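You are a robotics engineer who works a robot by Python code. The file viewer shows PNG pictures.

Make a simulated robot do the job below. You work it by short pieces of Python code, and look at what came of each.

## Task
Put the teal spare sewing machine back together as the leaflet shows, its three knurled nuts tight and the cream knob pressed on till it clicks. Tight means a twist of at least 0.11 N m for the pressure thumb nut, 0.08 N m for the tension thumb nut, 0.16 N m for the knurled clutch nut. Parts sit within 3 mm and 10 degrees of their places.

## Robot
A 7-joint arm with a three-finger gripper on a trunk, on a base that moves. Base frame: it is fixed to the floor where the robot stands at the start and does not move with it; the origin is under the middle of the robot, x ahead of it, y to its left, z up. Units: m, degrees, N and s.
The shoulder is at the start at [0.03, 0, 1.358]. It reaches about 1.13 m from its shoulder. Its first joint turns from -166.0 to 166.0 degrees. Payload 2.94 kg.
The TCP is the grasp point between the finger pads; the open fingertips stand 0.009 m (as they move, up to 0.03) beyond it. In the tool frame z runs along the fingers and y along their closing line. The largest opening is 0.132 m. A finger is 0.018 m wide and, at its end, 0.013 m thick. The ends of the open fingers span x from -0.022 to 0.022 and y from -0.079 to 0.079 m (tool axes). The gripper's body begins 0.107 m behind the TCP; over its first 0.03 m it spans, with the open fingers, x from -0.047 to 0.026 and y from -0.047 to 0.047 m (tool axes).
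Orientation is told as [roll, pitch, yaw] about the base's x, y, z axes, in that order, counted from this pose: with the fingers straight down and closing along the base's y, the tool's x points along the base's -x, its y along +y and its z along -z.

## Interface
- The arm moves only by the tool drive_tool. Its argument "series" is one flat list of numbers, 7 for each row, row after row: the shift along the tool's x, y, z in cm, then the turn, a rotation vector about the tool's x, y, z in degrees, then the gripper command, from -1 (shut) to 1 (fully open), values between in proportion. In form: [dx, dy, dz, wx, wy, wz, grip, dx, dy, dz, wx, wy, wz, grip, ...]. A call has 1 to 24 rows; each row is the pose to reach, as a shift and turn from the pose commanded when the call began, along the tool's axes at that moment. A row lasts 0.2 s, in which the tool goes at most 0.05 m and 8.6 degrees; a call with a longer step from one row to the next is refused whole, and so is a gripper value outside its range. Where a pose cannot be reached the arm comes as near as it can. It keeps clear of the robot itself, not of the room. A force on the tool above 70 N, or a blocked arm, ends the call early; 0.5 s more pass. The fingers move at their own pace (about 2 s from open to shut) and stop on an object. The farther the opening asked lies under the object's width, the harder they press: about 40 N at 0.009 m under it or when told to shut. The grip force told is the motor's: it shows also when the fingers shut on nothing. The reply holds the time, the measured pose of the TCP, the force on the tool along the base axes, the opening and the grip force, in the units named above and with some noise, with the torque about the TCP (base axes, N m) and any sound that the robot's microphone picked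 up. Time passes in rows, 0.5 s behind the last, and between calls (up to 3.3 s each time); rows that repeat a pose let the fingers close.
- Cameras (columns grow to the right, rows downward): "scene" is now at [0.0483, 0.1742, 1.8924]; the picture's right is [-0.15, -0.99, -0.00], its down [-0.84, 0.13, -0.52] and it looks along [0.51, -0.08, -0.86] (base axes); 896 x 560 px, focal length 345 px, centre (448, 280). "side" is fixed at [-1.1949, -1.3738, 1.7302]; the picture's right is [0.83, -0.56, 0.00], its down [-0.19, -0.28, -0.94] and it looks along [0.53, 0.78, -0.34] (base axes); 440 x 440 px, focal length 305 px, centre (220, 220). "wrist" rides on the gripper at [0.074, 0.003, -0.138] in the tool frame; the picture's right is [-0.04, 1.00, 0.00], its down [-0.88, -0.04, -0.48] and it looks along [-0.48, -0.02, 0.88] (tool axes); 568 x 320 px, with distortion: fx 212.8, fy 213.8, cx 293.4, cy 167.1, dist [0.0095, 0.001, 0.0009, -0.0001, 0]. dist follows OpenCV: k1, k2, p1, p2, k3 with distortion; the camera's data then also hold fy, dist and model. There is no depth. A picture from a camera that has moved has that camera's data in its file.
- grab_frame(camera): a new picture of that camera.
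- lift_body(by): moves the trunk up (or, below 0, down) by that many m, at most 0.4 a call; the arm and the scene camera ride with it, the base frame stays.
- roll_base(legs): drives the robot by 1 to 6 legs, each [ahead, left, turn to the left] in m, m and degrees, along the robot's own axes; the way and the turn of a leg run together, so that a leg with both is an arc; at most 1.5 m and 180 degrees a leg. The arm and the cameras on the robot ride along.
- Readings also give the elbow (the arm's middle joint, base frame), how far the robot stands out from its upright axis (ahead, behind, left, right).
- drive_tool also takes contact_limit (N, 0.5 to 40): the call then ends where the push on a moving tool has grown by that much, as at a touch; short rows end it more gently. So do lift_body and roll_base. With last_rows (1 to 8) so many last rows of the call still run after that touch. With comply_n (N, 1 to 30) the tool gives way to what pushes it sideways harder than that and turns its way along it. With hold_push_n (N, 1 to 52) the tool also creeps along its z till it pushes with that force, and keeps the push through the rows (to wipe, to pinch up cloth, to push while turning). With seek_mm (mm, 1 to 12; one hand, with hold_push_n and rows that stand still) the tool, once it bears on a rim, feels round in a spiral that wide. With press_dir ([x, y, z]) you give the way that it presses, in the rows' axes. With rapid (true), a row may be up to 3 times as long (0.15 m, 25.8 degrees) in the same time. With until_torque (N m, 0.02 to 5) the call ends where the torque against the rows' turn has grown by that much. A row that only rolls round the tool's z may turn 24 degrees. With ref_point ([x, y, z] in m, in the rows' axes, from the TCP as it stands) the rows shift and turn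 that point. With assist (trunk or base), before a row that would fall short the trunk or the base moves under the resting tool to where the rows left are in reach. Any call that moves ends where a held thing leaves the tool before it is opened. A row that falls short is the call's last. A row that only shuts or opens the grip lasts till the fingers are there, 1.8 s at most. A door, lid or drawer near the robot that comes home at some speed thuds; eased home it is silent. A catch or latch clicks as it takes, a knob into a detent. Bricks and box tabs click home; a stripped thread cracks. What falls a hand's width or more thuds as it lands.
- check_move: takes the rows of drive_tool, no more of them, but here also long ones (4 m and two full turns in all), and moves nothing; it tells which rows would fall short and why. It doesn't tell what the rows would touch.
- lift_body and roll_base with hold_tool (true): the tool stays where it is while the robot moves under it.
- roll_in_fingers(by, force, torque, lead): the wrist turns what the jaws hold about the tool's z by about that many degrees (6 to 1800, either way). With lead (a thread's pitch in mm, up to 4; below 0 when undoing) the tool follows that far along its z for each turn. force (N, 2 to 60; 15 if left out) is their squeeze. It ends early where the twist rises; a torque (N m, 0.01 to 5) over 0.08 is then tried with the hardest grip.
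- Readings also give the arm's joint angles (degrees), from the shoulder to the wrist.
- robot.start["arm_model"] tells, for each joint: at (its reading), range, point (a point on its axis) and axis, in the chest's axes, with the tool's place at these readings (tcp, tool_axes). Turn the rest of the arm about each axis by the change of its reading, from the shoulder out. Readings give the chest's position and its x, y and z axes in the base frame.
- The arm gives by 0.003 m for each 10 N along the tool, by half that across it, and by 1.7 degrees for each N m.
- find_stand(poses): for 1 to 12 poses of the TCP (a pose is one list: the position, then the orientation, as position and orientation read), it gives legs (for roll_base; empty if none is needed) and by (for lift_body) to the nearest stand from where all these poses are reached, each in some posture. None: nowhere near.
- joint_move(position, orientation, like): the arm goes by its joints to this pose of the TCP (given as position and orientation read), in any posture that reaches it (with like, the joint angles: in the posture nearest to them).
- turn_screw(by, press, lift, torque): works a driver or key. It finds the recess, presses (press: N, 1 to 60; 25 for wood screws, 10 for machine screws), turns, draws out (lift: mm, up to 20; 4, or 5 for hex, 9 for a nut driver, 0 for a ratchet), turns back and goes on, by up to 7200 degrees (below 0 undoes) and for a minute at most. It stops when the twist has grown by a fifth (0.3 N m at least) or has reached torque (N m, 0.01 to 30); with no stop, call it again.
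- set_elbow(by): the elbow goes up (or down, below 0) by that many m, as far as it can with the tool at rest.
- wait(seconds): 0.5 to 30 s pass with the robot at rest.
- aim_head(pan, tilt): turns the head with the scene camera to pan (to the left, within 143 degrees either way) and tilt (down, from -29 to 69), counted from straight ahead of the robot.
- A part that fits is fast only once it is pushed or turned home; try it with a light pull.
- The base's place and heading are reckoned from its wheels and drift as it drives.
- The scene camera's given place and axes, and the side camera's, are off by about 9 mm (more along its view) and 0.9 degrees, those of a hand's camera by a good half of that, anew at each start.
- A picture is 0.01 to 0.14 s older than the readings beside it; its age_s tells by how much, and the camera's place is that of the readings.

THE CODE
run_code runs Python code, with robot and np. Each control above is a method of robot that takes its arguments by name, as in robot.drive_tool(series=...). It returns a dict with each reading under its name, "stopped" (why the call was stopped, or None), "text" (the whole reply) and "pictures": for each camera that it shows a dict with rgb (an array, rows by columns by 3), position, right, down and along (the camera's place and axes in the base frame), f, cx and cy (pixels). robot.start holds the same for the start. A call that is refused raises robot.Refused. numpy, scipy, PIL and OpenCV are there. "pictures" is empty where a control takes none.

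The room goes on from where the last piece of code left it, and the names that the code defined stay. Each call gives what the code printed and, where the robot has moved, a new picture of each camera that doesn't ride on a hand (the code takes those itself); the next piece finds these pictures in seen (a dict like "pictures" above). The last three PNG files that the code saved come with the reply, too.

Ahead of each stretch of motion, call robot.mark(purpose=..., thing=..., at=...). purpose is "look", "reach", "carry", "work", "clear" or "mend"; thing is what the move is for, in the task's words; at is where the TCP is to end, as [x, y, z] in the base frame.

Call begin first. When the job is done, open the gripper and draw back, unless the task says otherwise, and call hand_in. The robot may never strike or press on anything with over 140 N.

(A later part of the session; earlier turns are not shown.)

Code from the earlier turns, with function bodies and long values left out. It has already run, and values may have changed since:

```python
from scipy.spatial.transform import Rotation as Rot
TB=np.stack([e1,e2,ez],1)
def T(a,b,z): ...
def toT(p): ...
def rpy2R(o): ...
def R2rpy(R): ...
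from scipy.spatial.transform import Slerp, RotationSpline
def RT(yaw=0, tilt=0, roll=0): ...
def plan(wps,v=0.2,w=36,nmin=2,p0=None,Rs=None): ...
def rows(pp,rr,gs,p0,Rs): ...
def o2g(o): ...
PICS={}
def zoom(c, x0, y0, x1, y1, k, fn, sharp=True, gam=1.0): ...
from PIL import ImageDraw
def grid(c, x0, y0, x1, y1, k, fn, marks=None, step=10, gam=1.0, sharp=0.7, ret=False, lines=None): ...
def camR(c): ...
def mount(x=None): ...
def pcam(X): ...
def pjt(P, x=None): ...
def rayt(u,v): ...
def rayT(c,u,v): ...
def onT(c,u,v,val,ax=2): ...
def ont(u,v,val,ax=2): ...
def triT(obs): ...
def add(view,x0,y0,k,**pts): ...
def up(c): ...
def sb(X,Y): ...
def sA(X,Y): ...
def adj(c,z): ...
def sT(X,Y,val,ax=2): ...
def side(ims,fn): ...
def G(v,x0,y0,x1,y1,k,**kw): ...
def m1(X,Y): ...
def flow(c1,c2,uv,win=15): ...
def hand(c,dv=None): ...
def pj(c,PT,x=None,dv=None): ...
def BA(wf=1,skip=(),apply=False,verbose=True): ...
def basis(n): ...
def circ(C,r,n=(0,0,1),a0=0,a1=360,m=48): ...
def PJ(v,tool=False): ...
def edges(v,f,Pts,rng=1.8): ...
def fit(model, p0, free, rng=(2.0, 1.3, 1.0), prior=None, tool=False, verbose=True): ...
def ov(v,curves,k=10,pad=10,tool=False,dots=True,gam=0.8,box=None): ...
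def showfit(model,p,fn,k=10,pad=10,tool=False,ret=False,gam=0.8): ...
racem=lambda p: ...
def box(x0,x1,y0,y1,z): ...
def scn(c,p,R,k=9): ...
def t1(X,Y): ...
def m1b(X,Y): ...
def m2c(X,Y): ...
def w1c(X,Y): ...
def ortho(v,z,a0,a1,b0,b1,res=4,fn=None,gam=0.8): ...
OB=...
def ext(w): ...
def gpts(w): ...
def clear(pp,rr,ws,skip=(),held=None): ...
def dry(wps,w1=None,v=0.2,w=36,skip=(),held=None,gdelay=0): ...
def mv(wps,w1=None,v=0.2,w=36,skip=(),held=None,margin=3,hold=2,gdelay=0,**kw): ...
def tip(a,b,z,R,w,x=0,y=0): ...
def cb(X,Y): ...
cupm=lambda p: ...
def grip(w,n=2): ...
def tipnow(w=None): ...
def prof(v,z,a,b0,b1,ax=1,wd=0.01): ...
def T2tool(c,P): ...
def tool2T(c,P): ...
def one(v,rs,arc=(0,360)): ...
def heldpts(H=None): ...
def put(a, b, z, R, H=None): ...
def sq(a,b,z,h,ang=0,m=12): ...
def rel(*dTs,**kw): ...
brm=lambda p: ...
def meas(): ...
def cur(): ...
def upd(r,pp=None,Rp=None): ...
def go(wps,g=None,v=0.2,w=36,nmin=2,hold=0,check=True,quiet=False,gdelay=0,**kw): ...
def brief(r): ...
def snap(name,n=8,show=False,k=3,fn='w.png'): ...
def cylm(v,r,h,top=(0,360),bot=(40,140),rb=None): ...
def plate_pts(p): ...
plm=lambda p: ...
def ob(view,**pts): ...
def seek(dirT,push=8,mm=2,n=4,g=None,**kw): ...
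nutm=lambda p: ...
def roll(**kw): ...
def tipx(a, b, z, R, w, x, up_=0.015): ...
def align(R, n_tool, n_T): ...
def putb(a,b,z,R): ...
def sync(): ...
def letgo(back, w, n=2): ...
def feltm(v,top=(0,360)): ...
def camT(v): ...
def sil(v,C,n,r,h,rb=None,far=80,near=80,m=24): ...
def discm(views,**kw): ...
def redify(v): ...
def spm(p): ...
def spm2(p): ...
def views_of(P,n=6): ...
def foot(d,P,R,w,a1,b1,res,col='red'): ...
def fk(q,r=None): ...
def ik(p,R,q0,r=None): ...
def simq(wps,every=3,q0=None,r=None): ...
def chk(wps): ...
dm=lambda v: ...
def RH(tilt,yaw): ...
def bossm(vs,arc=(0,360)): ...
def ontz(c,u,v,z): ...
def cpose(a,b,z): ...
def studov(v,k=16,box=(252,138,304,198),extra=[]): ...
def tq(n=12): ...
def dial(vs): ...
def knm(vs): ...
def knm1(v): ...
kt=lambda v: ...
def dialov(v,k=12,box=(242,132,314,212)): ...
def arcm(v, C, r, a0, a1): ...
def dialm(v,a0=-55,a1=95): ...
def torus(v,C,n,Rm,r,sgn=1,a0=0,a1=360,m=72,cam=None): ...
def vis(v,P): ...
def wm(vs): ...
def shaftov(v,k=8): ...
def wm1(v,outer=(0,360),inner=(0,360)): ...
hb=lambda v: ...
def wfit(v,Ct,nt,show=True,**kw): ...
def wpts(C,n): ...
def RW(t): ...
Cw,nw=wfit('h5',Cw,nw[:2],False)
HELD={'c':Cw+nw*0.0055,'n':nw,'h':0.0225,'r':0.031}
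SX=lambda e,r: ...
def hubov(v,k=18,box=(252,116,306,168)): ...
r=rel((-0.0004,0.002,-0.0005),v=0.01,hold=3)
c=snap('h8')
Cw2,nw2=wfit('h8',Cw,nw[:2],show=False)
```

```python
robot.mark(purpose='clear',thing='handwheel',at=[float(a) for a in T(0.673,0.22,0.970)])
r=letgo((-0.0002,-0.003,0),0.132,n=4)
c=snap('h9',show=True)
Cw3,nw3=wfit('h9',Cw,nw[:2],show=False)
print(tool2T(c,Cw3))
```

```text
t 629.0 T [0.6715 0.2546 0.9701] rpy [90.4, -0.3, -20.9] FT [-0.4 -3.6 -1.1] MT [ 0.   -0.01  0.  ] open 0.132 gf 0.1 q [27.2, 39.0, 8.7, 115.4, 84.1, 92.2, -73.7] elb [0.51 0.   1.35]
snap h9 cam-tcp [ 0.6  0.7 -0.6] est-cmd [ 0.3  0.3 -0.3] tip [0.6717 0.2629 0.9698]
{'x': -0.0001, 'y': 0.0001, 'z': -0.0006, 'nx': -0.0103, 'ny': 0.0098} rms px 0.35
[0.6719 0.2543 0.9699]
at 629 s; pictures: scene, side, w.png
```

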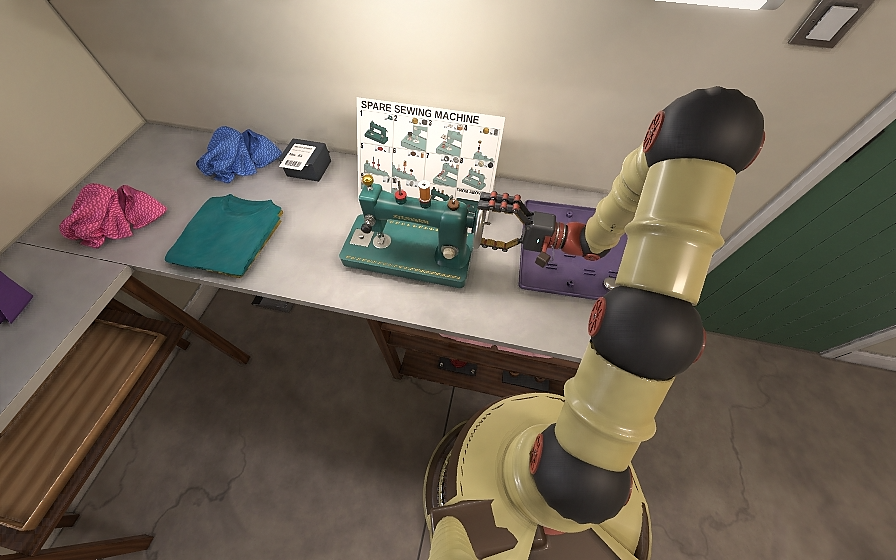

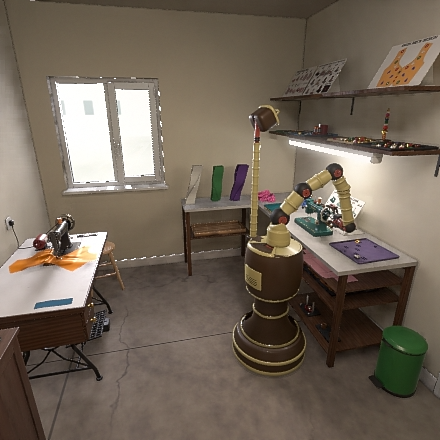

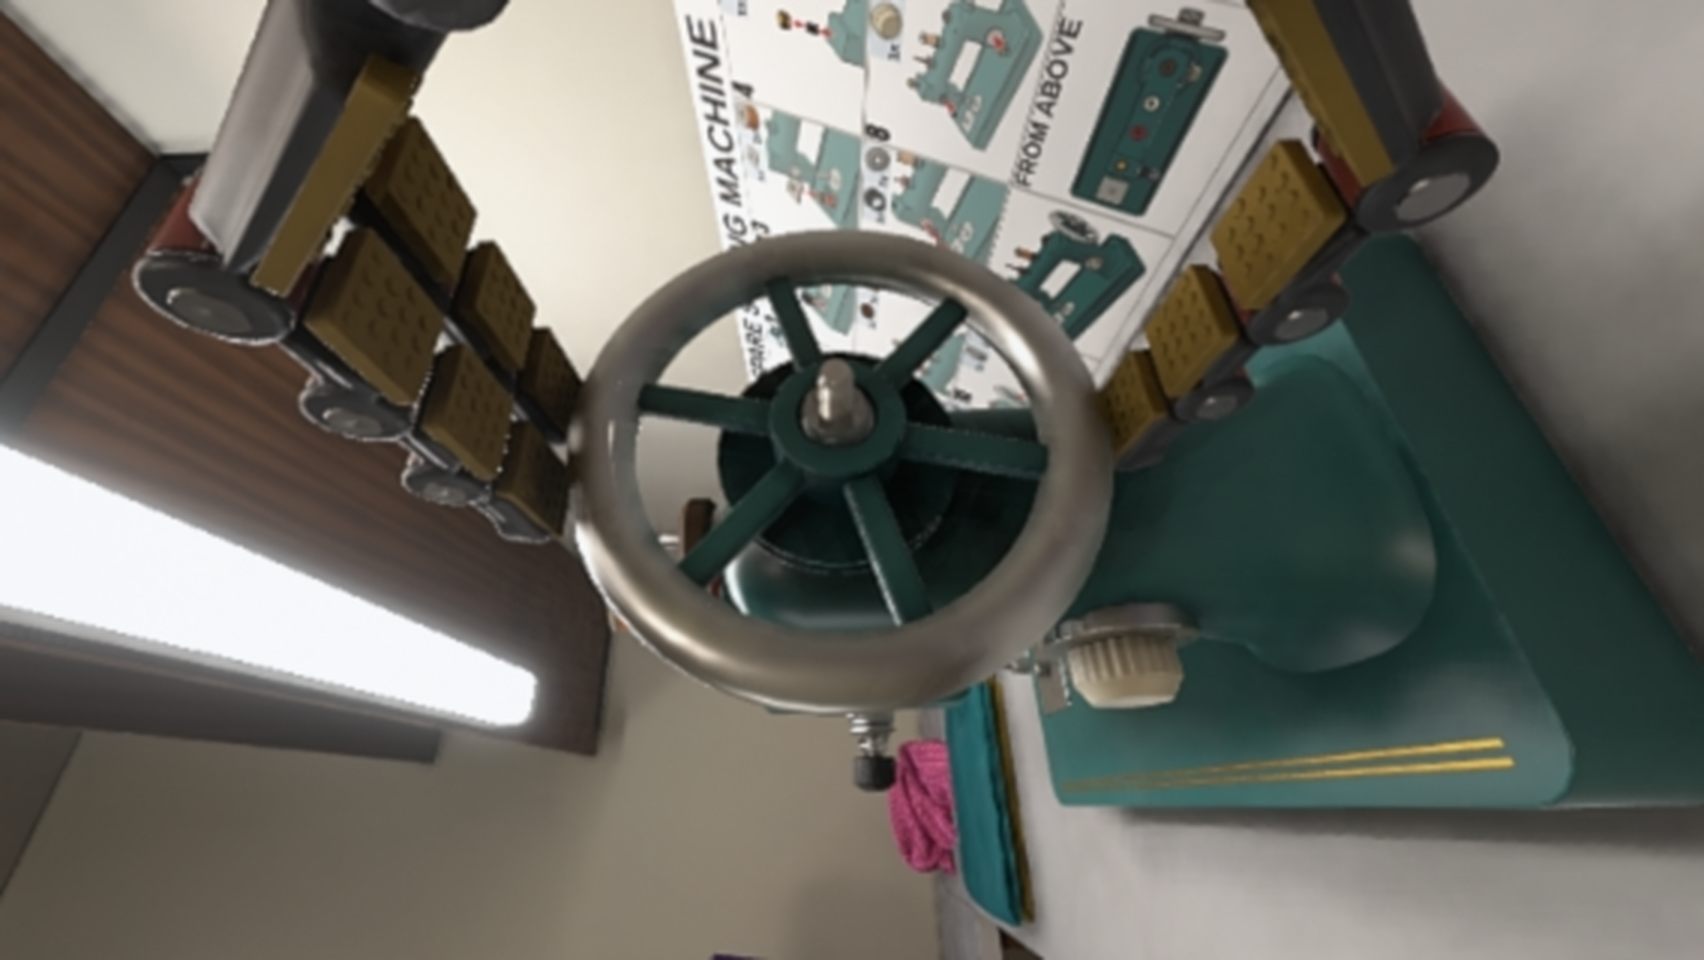

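```python
print(r['text'])
print(toT(r['contact_force']))
print({k:(np.round(v,3).tolist() if not isinstance(v,dict) else v) for k,v in OB.items()})
print(views_of([0.852,0.1009,0.79],8))
```

```text
time: 629.0
position: [0.7181, -0.0067, 0.9701]
orientation: [90.4, -0.3, -20.9]
contact_force: [0.4, -0.1, 0.1]
mean force: [-1.71, -3.16, -1.14]
ft_torque: [0.0, -0.01, 0.0]
opening: 0.132
grasp_force: 0.1
joint angles: [27.2, 39.0, 8.7, 115.4, 84.1, 92.2, -73.7]
elbow: [0.4783, -0.1842, 1.3535]
joints allow a turn about the tool's z of: [240.0, -100.0]
trunk travel left (down, up): [-0.124, 0.416]
robot x, y, heading: [0.1501, -0.0315, -0.1]
stands out: [0.593, 0.282, 0.272, 0.284]
chest position: [0.156, -0.0327, 1.0604]
chest axes: [[1.0, 0.0007, -0.0047], [-0.0007, 1.0, 0.001], [0.0047, -0.001, 1.0]]
head pan, tilt: [-8.9, 58.6]
[0.409  0.0521 0.1   ]
{'table': [0.46, 1.07, -0.25, 1.6, 0.7, 0.779], 'bed': [0.585, 0.757, 0.27, 0.63, 0.77, 0.82], 'pillar': [0.633, 0.712, 0.28, 0.362, 0.8, 1.008], 'arm': [0.645, 0.7, 0.32, 0.55, 0.925, 1.016], 'head': [0.64, 0.705, 0.5, 0.549, 0.86, 1.019], 'bar': [0.663, 0.688, 0.513, 0.538, 1.0, 1.053], 'winder': [0.67, 0.677, 0.318, 0.325, 1.0, 1.028], 'collar': [0.655, 0.691, 0.262, 0.29, 0.945, 0.983], 'shaft': [0.664, 0.68, 0.23, 0.271, 0.962, 0.977], 'stud': [0.602, 0.64, 0.522, 0.528, 0.945, 0.953], 'kshaft': [0.623, 0.64, 0.318, 0.324, 0.881, 0.887], 'lamp': [0.705, 0.79, -0.09, 1.1, 1.405, 1.5], 'shelf': [0.695, 1.07, -0.24, 1.6, 1.475, 1.6], 'wall': [1.055, 1.2, -1.0, 2.0, 0.0, 2.0], 'leaf1': [0.82, 1.06, 0.235, 0.66, 0.77, 0.87], 'leaf2': [0.875, 1.06, 0.235, 0.66, 0.77, 0.96], 'leaf3': [0.93, 1.06, 0.235, 0.66, 0.77, 1.09], 'shirt': [0.55, 0.85, 0.8, 1.1, 0.77, 0.82], 'holdF': [0.917, 0.931, -0.009, 0.005, 0.78, 0.792], 'pin1':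 [0.666, 0.676, 0.443, 0.452, 1.0, 1.066], 'pin2': [0.669, 0.677, 0.386, 0.396, 1.0, 1.066], 'spool': [0.659, 0.687, 0.375, 0.404, 1.0, 1.062], 'ring': [0.659, 0.687, 0.308, 0.335, 1.0, 1.018], 'boss': [0.63, 0.645, 0.511, 0.539, 0.935, 0.963], 'pknob': [0.666, 0.677, 0.582, 0.593, 0.82, 0.827], 'clutch': [0.668, 0.708, -0.143, -0.102, 0.78, 0.803], 'holdN': [0.66, 0.678, -0.023, -0.005, 0.78, 0.793], 'tspring': [0.618, 0.631, 0.516, 0.535, 0.938, 0.958], 'tnut': [0.6, 0.62, 0.514, 0.538, 0.937, 0.962], 'dial': [0.633, 0.64, 0.298, 0.344, 0.86, 0.907], 'kknob': [0.617, 0.633, 0.306, 0.336, 0.869, 0.9]}
[(0.158, 'd2', [275.0, 247.0]), (0.158, 'd3', [273.0, 246.0]), (0.175, 'd1', [272.0, 246.0]), (0.177, 'tn2', [352.0, 191.0]), (0.177, 'tn3', [351.0, 191.0]), (0.182, 'd4', [273.0, 246.0]), (0.189, 'n2', [141.0, 234.0]), (0.197, 'tn1', [347.0, 196.0])]
at 629 s; pictures: none, as the robot has not moved
```

```python
OB['wheel']=[0.607,0.737,0.2465,0.271,0.905,1.035]
ims=[]
for v in ['d2','tn2','n2','k1','ts1','so1']:
    uv=pj(PICS[v],np.array([[0.852,0.1009,0.79]]))[0]
    print(v,uv,camT(v))
    ims.append(G(v,int(uv[0]-38),int(uv[1]-36),int(uv[0]+38),int(uv[1]+36),8))
side(ims[:3],'a.png'); side(ims[3:],'b.png')
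```

```text
d2 [274.5958 246.6611] [0.8392 0.1008 0.9471]
tn2 [352.0988 191.1871] [0.8137 0.0314 0.9478]
n2 [141.1631 234.0638] [0.8618 0.0027 0.9513]
k1 [ 77.829  157.1442] [ 0.8575 -0.1095  0.977 ]
ts1 [317.5075  45.8801] [ 0.6475 -0.0565  0.9655]
so1 [267.752  101.6934] [0.6442 0.0992 0.986 ]
at 629 s; pictures: a.png, b.png
```

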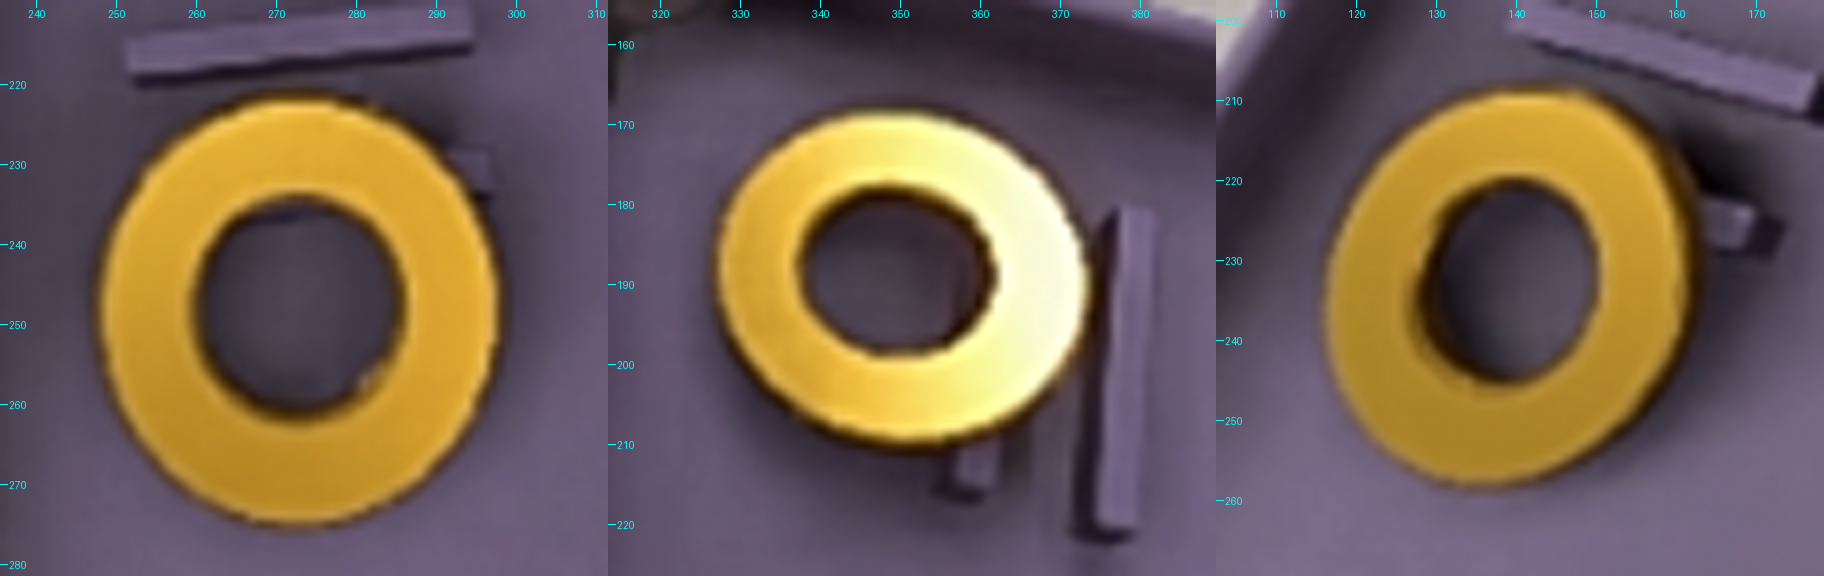

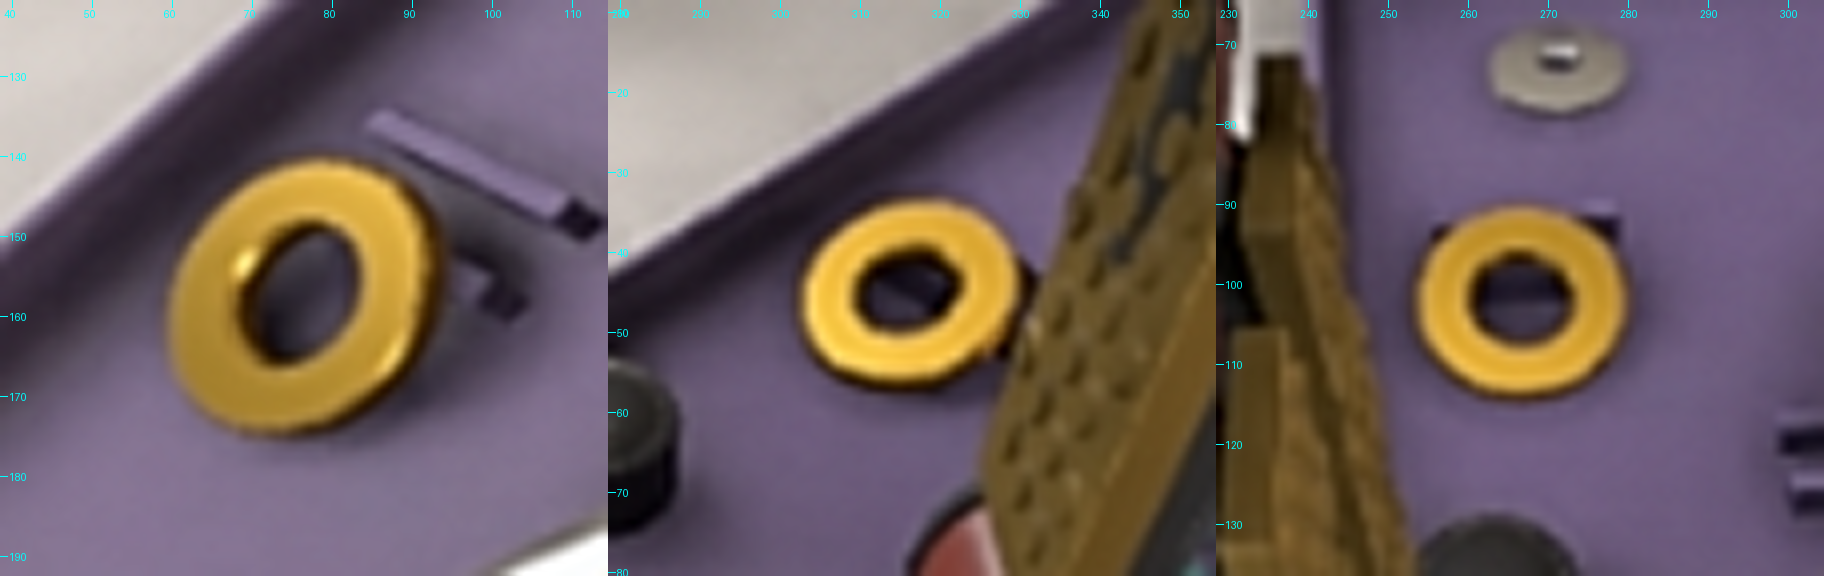

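```python
def wash(views):
    def m(p):
        C=[p['a'],p['b'],p['z']]; n=np.array([p['na'],p['nb'],1.]); n/=np.linalg.norm(n)
        return [(v,circ(C,p[k],n)) for v in views for k in ('ro','ri')]
    return m
V=['d2','tn2','n2','k1','ts1','so1']
p0=dict(a=0.852,b=0.1015,z=0.790,na=-0.2,nb=0.0,ro=0.017,ri=0.0088)
pw=fit(wash(V),p0,['a','b','z','na','nb','ro','ri'],rng=(3,2,1.5,1,1),prior={'na':0.3,'nb':0.3})
ims=[ov(v,[P for vv,P in wash([v])(pw)],k=8,pad=10) for v in V]
side(ims[:3],'a.png'); side(ims[3:],'b.png')
for v in V:
    fit(wash([v]),pw,['a','b','na','nb','ro','ri'],rng=(2,1.5,1,1),prior={'na':0.3,'nb':0.3})
side([ortho('d2',0.788,0.81,0.90,0.05,0.15,res=8),ortho('n2',0.788,0.81,0.90,0.05,0.15,res=8)],'c.png')
```

```text
{'a': 0.8512, 'b': 0.1021, 'z': 0.7908, 'na': -0.3137, 'nb': -0.0287, 'ro': 0.0165, 'ri': 0.0089} rms px 0.34
{'a': 0.8512, 'b': 0.1021, 'z': 0.7908, 'na': -0.354, 'nb': -0.0076, 'ro': 0.0165, 'ri': 0.0091} rms px 0.17
{'a': 0.8494, 'b': 0.1023, 'z': 0.7908, 'na': -0.3249, 'nb': -0.0284, 'ro': 0.0165, 'ri': 0.009} rms px 0.12
{'a': 0.8522, 'b': 0.1027, 'z': 0.7908, 'na': -0.3238, 'nb': -0.0401, 'ro': 0.0164, 'ri': 0.009} rms px 0.27
{'a': 0.851, 'b': 0.1016, 'z': 0.7908, 'na': -0.3169, 'nb': -0.0623, 'ro': 0.0163, 'ri': 0.0081} rms px 0.39
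{'a': 0.8513, 'b': 0.1032, 'z': 0.7908, 'na': -0.3082, 'nb': -0.0362, 'ro': 0.0168, 'ri': 0.0085} rms px 0.18
{'a': 0.851, 'b': 0.1023, 'z': 0.7908, 'na': -0.311, 'nb': -0.0236, 'ro': 0.0165, 'ri': 0.0087} rms px 0.15
at 629 s; pictures: a.png, b.png, c.png
```

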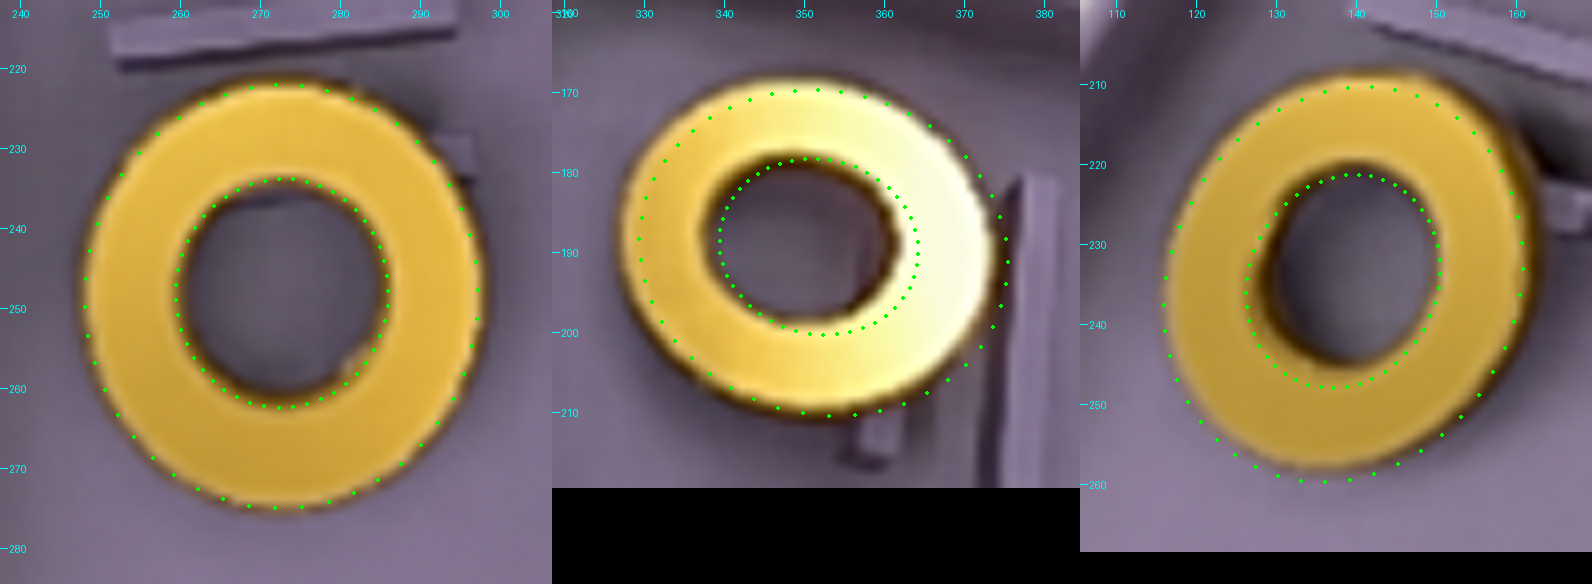

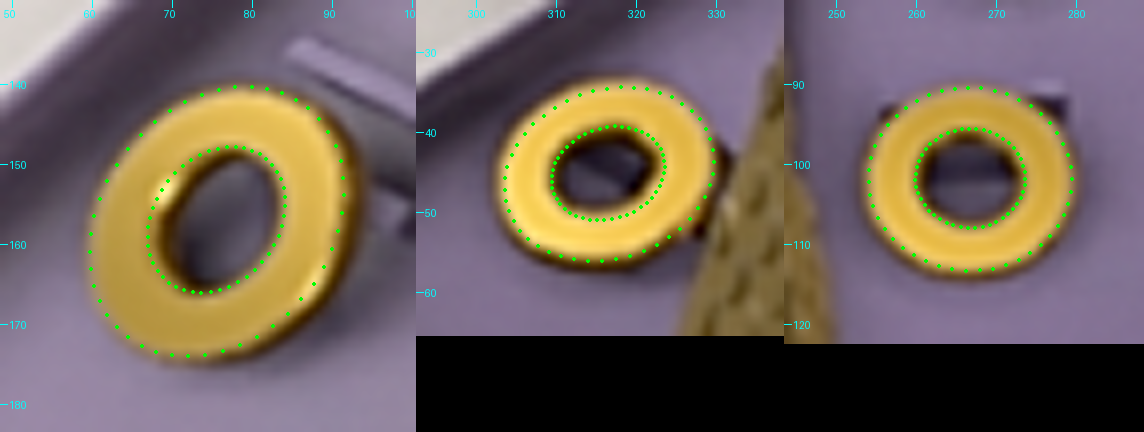

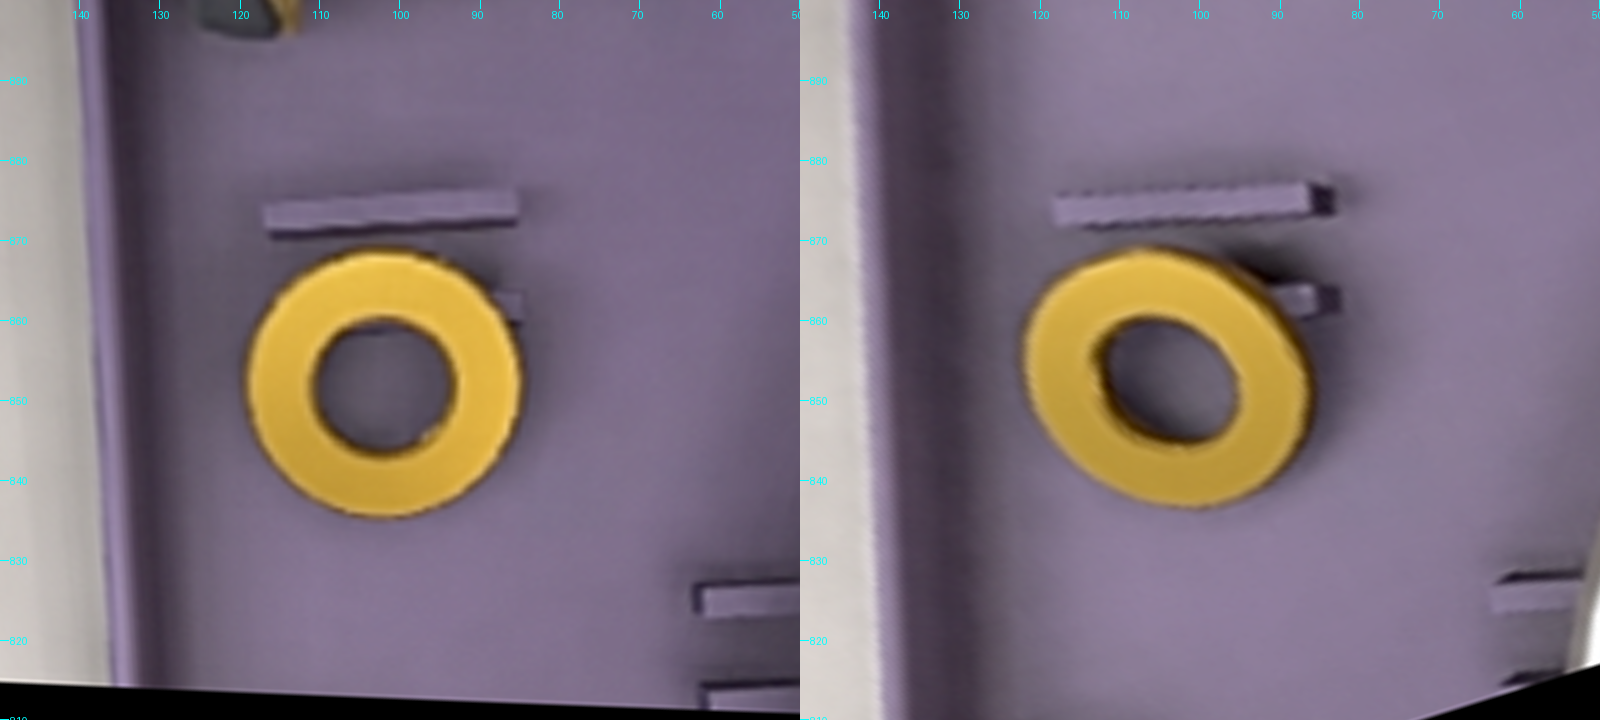

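```python
r=rel((0,-0.040,0),v=0.06,hold=1)
c=snap('h10',show=True)
Ct=T2tool(c,np.array([0.6719,0.2543,0.9699]))
Cw4,nw4=wfit('h10',Ct,nw3[:2],show=True)
print(tool2T(c,Cw4),(hand(c)[1]@nw4)@TB)
```

```text
t 630.3 T [0.6732 0.2166 0.9695] rpy [90.5, -0.2, -21.1] FT [0.4 0.5 0.4] MT [0.02 0.02 0.02] open 0.132 gf 0.0 q [31.6, 39.2, 8.9, 114.5, 80.0, 93.6, -73.3] elb [ 0.51 -0.02  1.35]
snap h10 cam-tcp [ 0.1 -0.5 -0.4] est-cmd [ 0.8  0.6 -0.3] tip [0.6732 0.2244 0.9694]
{'x': -0.0008, 'y': 0.0002, 'z': 0.038, 'nx': -0.0161, 'ny': 0.0058} rms px 0.33
[0.6738 0.2543 0.9698] [ 0.0228 -0.9997 -0.0036]
at 630 s; pictures: scene, side, w.png, a.png
```

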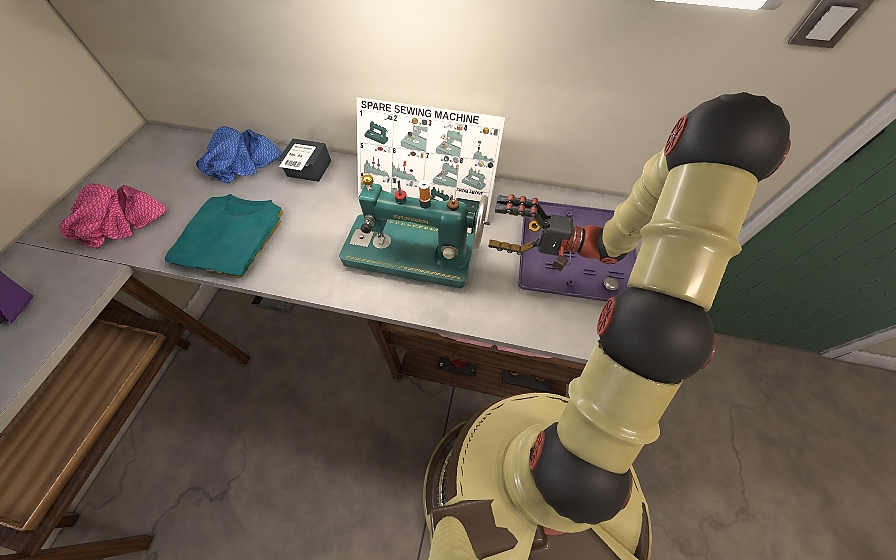

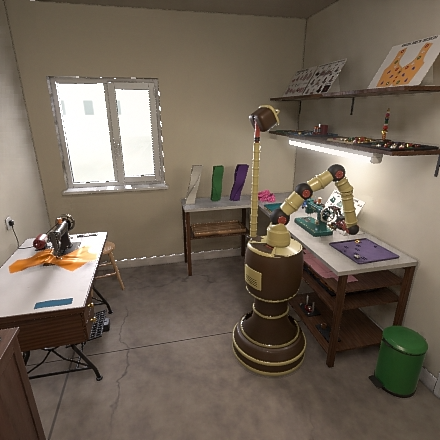

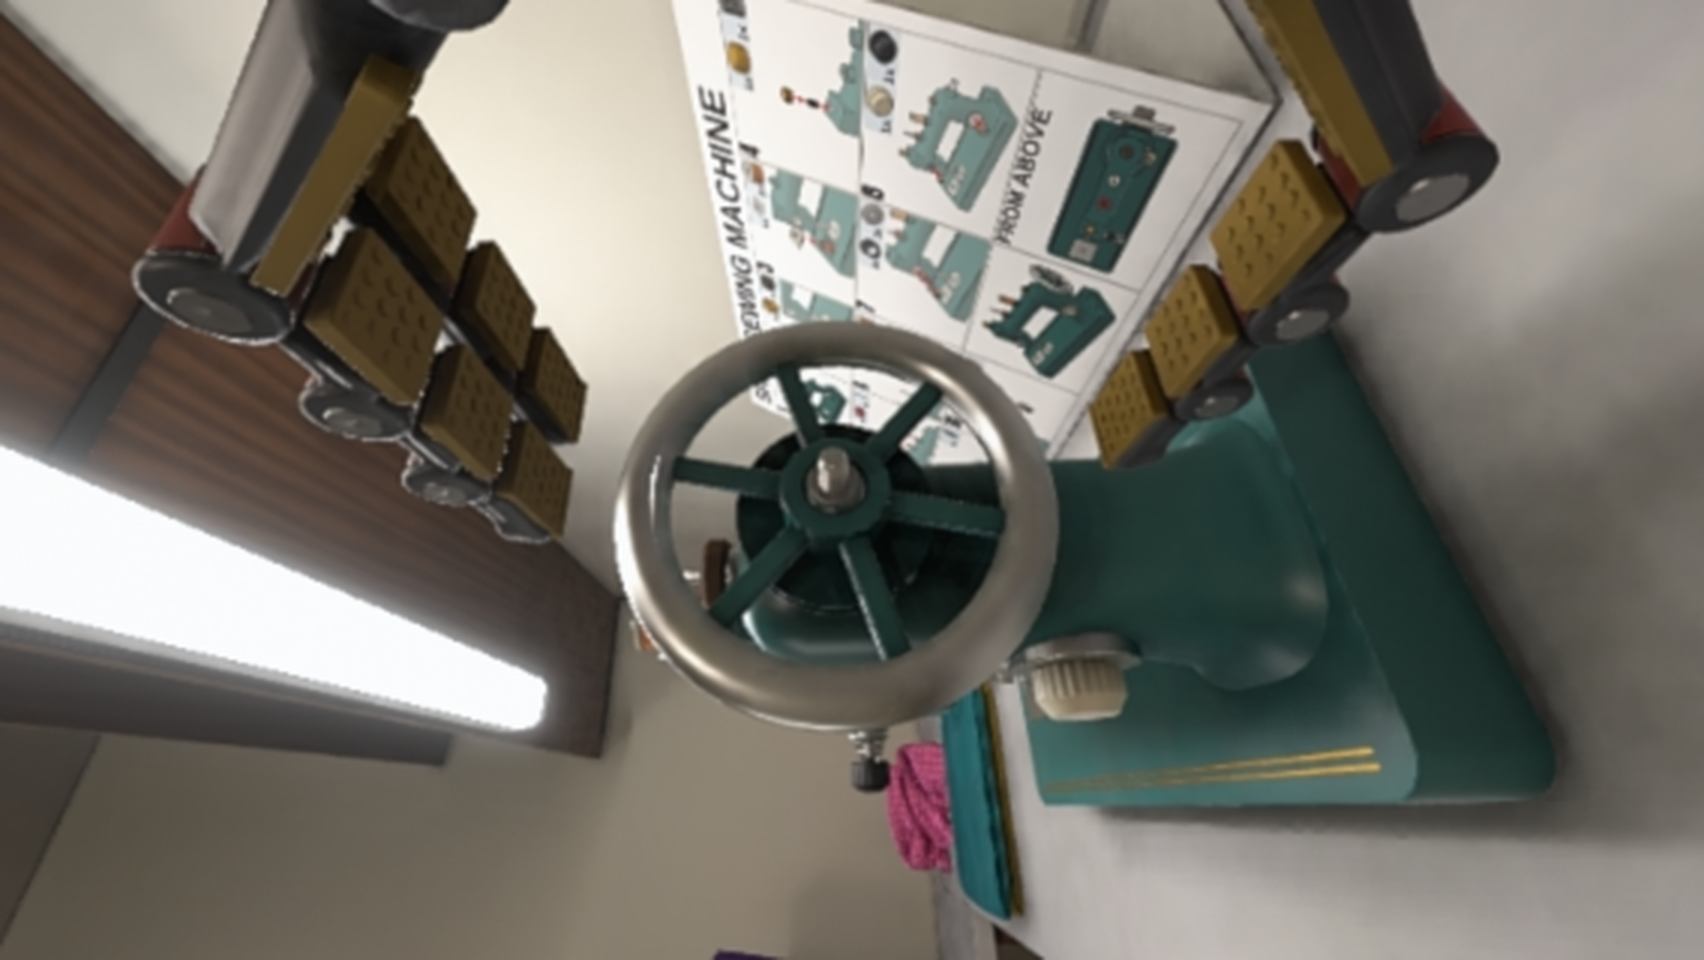

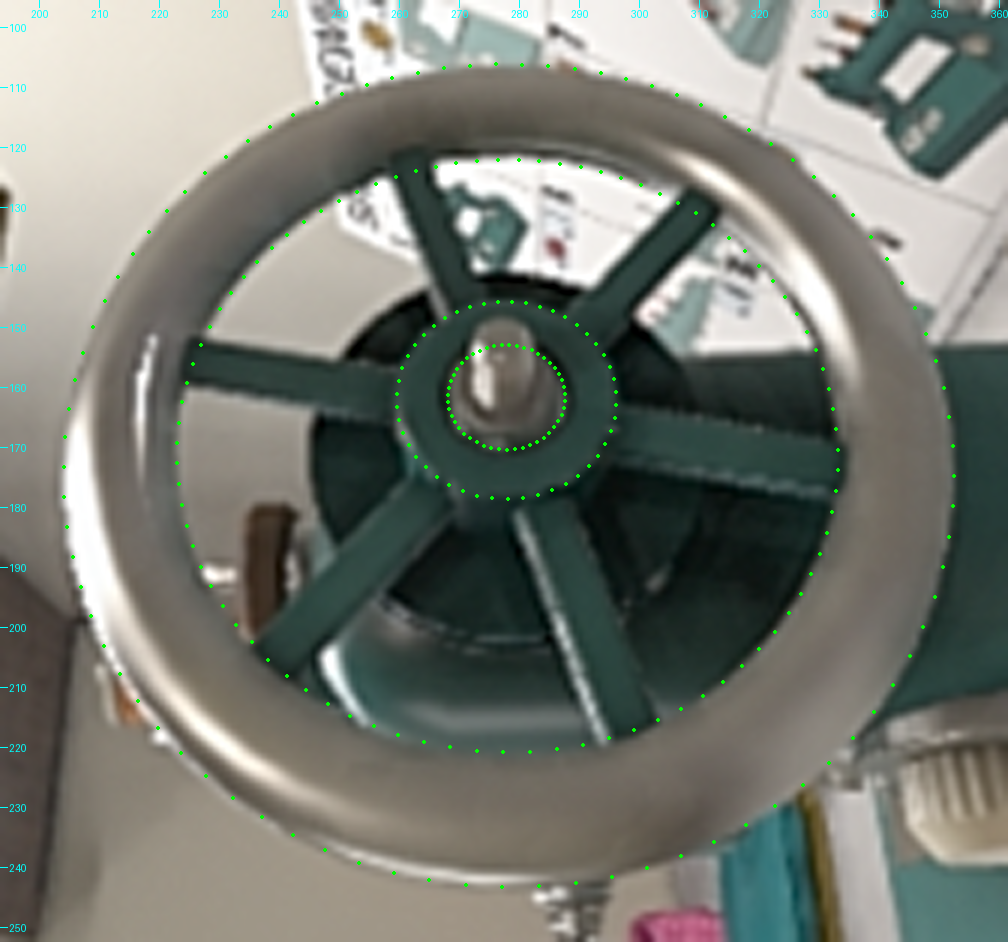

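```python
Rg=RT(3,8); wg=0.037
tgt=np.array([0.8515,0.1010,0.7872])
pg=tip(*tgt,Rg,wg)
pre=pg-Rg[:,2]*0.022
robot.mark(purpose='reach',thing='brass washer',at=[float(a) for a in pg])
wps=[(T(0.70,0.172,0.962),RW(72)),(T(0.785,0.115,0.92),RT(0,3)@Rot.from_euler('x',0,degrees=True).as_matrix()),(pre,Rg)]
Rm_=Slerp([0,1],Rot.from_matrix([RW(72),Rg]))(0.65).as_matrix()
wps[1]=(T(0.79,0.115,0.915),Rm_)
r=mv(wps,w1=wg,gdelay=2)
c=snap('wa1',show=True)
pw1=fit(wash(['wa1']),pw,['a','b','na','nb','ro','ri'],rng=(4,3,2,1.5,1,1),prior={'na':0.3,'nb':0.3})
ov('wa1',[P for vv,P in wash(['wa1'])(pw1)],k=7,pad=45).save('a.png')
```

```text
clearance mm {}
t 634.1 T [0.8421 0.1013 0.8372] rpy [0.2, -8.3, -18.4] FT [ 0.1 -0.3  0. ] MT [0.01 0.04 0.03] open 0.0374 gf 0.0 q [15.9, 38.6, 0.5, 98.4, 0.0, 33.9, 2.5] elb [0.49 0.07 1.39]
snap wa1 cam-tcp [0.3 0.1 0.3] est-cmd [-0.9  0.4 -0.4] tip [0.8465 0.1017 0.8081]
{'a': 0.8504, 'b': 0.1025, 'z': 0.7908, 'na': -1.0189, 'nb': 0.0509, 'ro': 0.0168, 'ri': 0.0084} rms px 0.35
at 634 s; pictures: scene, side, w.png, a.png
```

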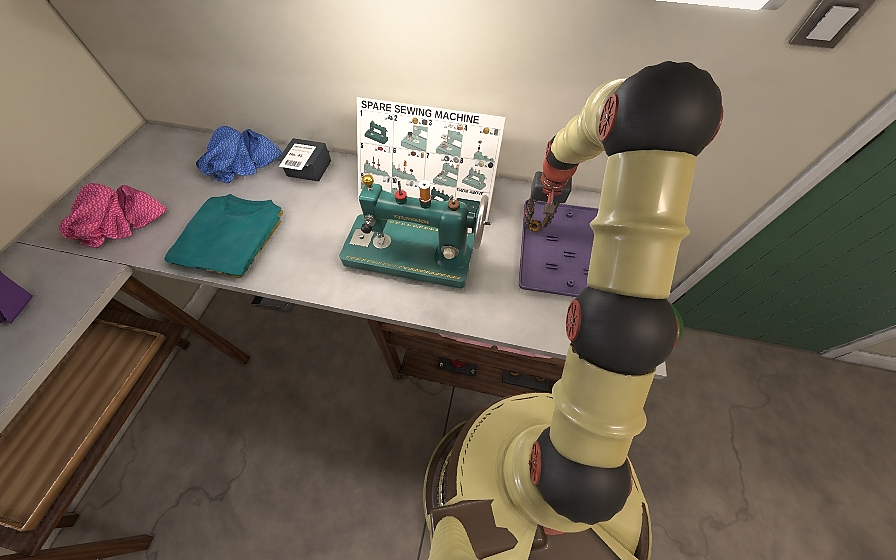

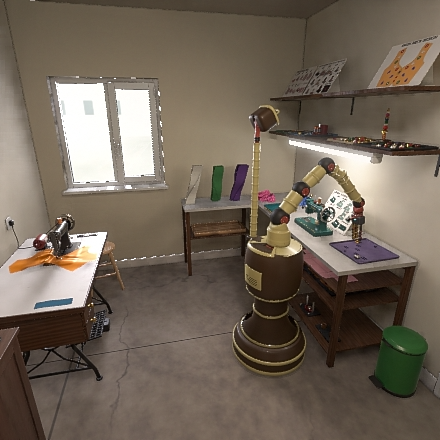

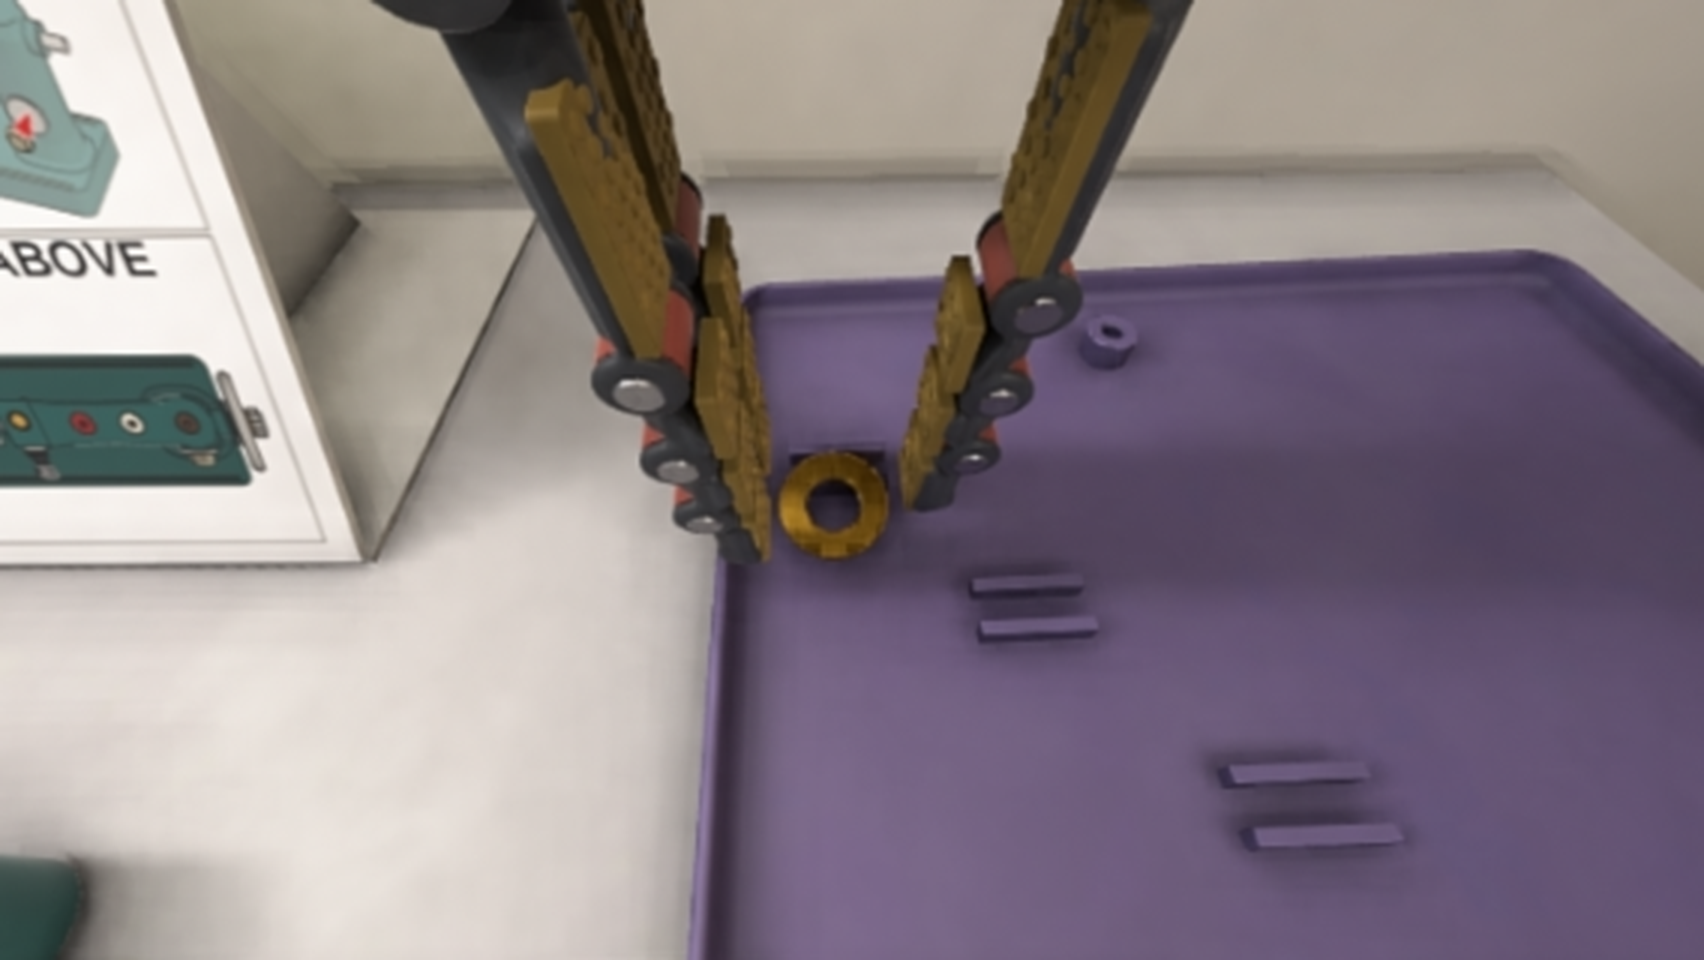

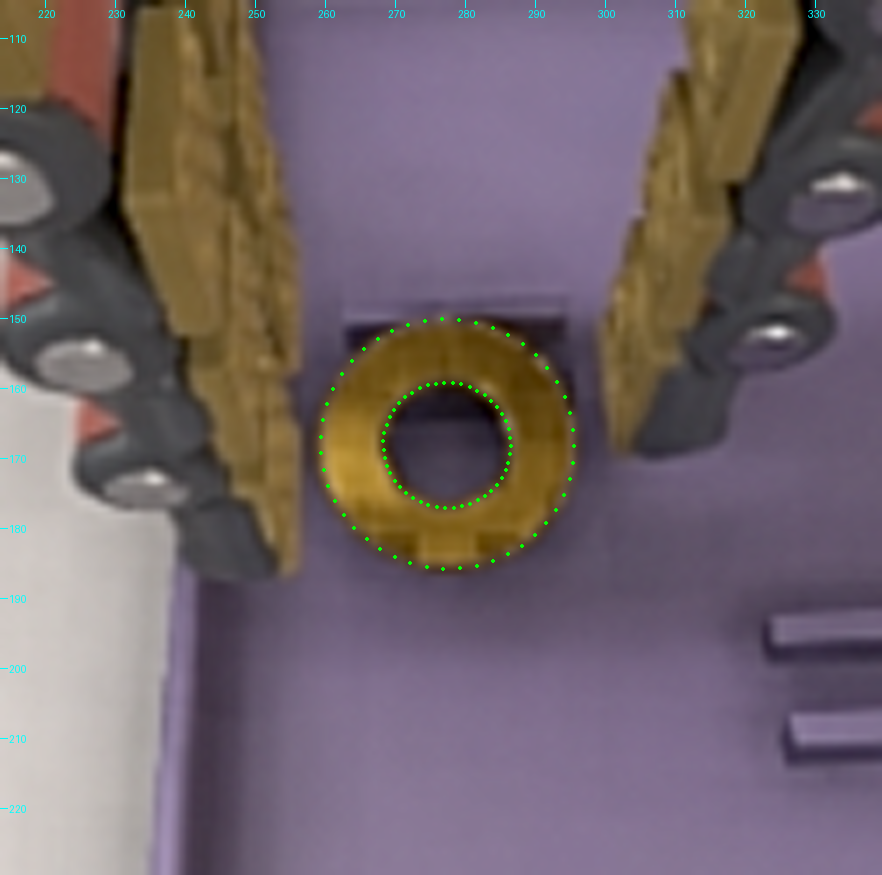

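```python
c=PICS['wa1']
pw1=fit(wash(['wa1']),pw,['a','b','ro','ri'],rng=(3,2,1.5,1,1))
for uv in [(241.8,190),(238.5,228),(234.5,300),(238,190)]:
    print(uv,onT(c,*uv,0.795))
for uv in [(262.5,149),(294.5,148)]: print(uv,onT(c,*uv,0.789))
# fingertip corners
for uv in [(256.2,186.5),(256.5,157.5),(301,168.5),(299.5,151),(240,184),(317,166.5)]:
    print(uv,ontz(c,*uv,ext(0.037)))
print('washer in tool',T2tool(c,np.array([pw1['a'],pw1['b'],pw1['z']])))
o=ortho('wa1',0.795,0.80,0.89,0.06,0.15,res=10); d=ImageDraw.Draw(o)
foot(d,np.array([0.8505,0.1015,0]),Rg,0.037,0.89,0.15,10)
o2=ortho('d2',0.795,0.80,0.89,0.06,0.15,res=10); d=ImageDraw.Draw(o2)
foot(d,np.array([0.8505,0.1015,0]),Rg,0.037,0.89,0.15,10)
side([o,o2],'a.png')
G('wa1',220,135,325,215,12,gam=0.6).save('b.png')
```

```text
{'a': 0.8508, 'b': 0.1025, 'z': 0.7908, 'na': -0.3137, 'nb': -0.0287, 'ro': 0.0168, 'ri': 0.0084} rms px 0.41
(241.8, 190) [0.8261 0.1325 0.795 ]
(238.5, 228) [0.7946 0.1317 0.795 ]
(234.5, 300) [0.7504 0.1293 0.795 ]
(238, 190) [0.826  0.1357 0.795 ]
(262.5, 149) [0.8741 0.1174 0.789 ]
(294.5, 148) [0.8753 0.0854 0.789 ]
(256.2, 186.5) [0.0217 0.0187 0.0296]
(256.5, 157.5) [-0.0042  0.0184  0.0296]
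(301, 168.5) [ 0.0077 -0.0186  0.0296]
(299.5, 151) [-0.0089 -0.019   0.0296]
(240, 184) [0.0191 0.0317 0.0296]
(317, 166.5) [ 0.0065 -0.0321  0.0296]
washer in tool [-0.0018  0.0005  0.0473]
at 634 s; pictures: a.png, b.png
```

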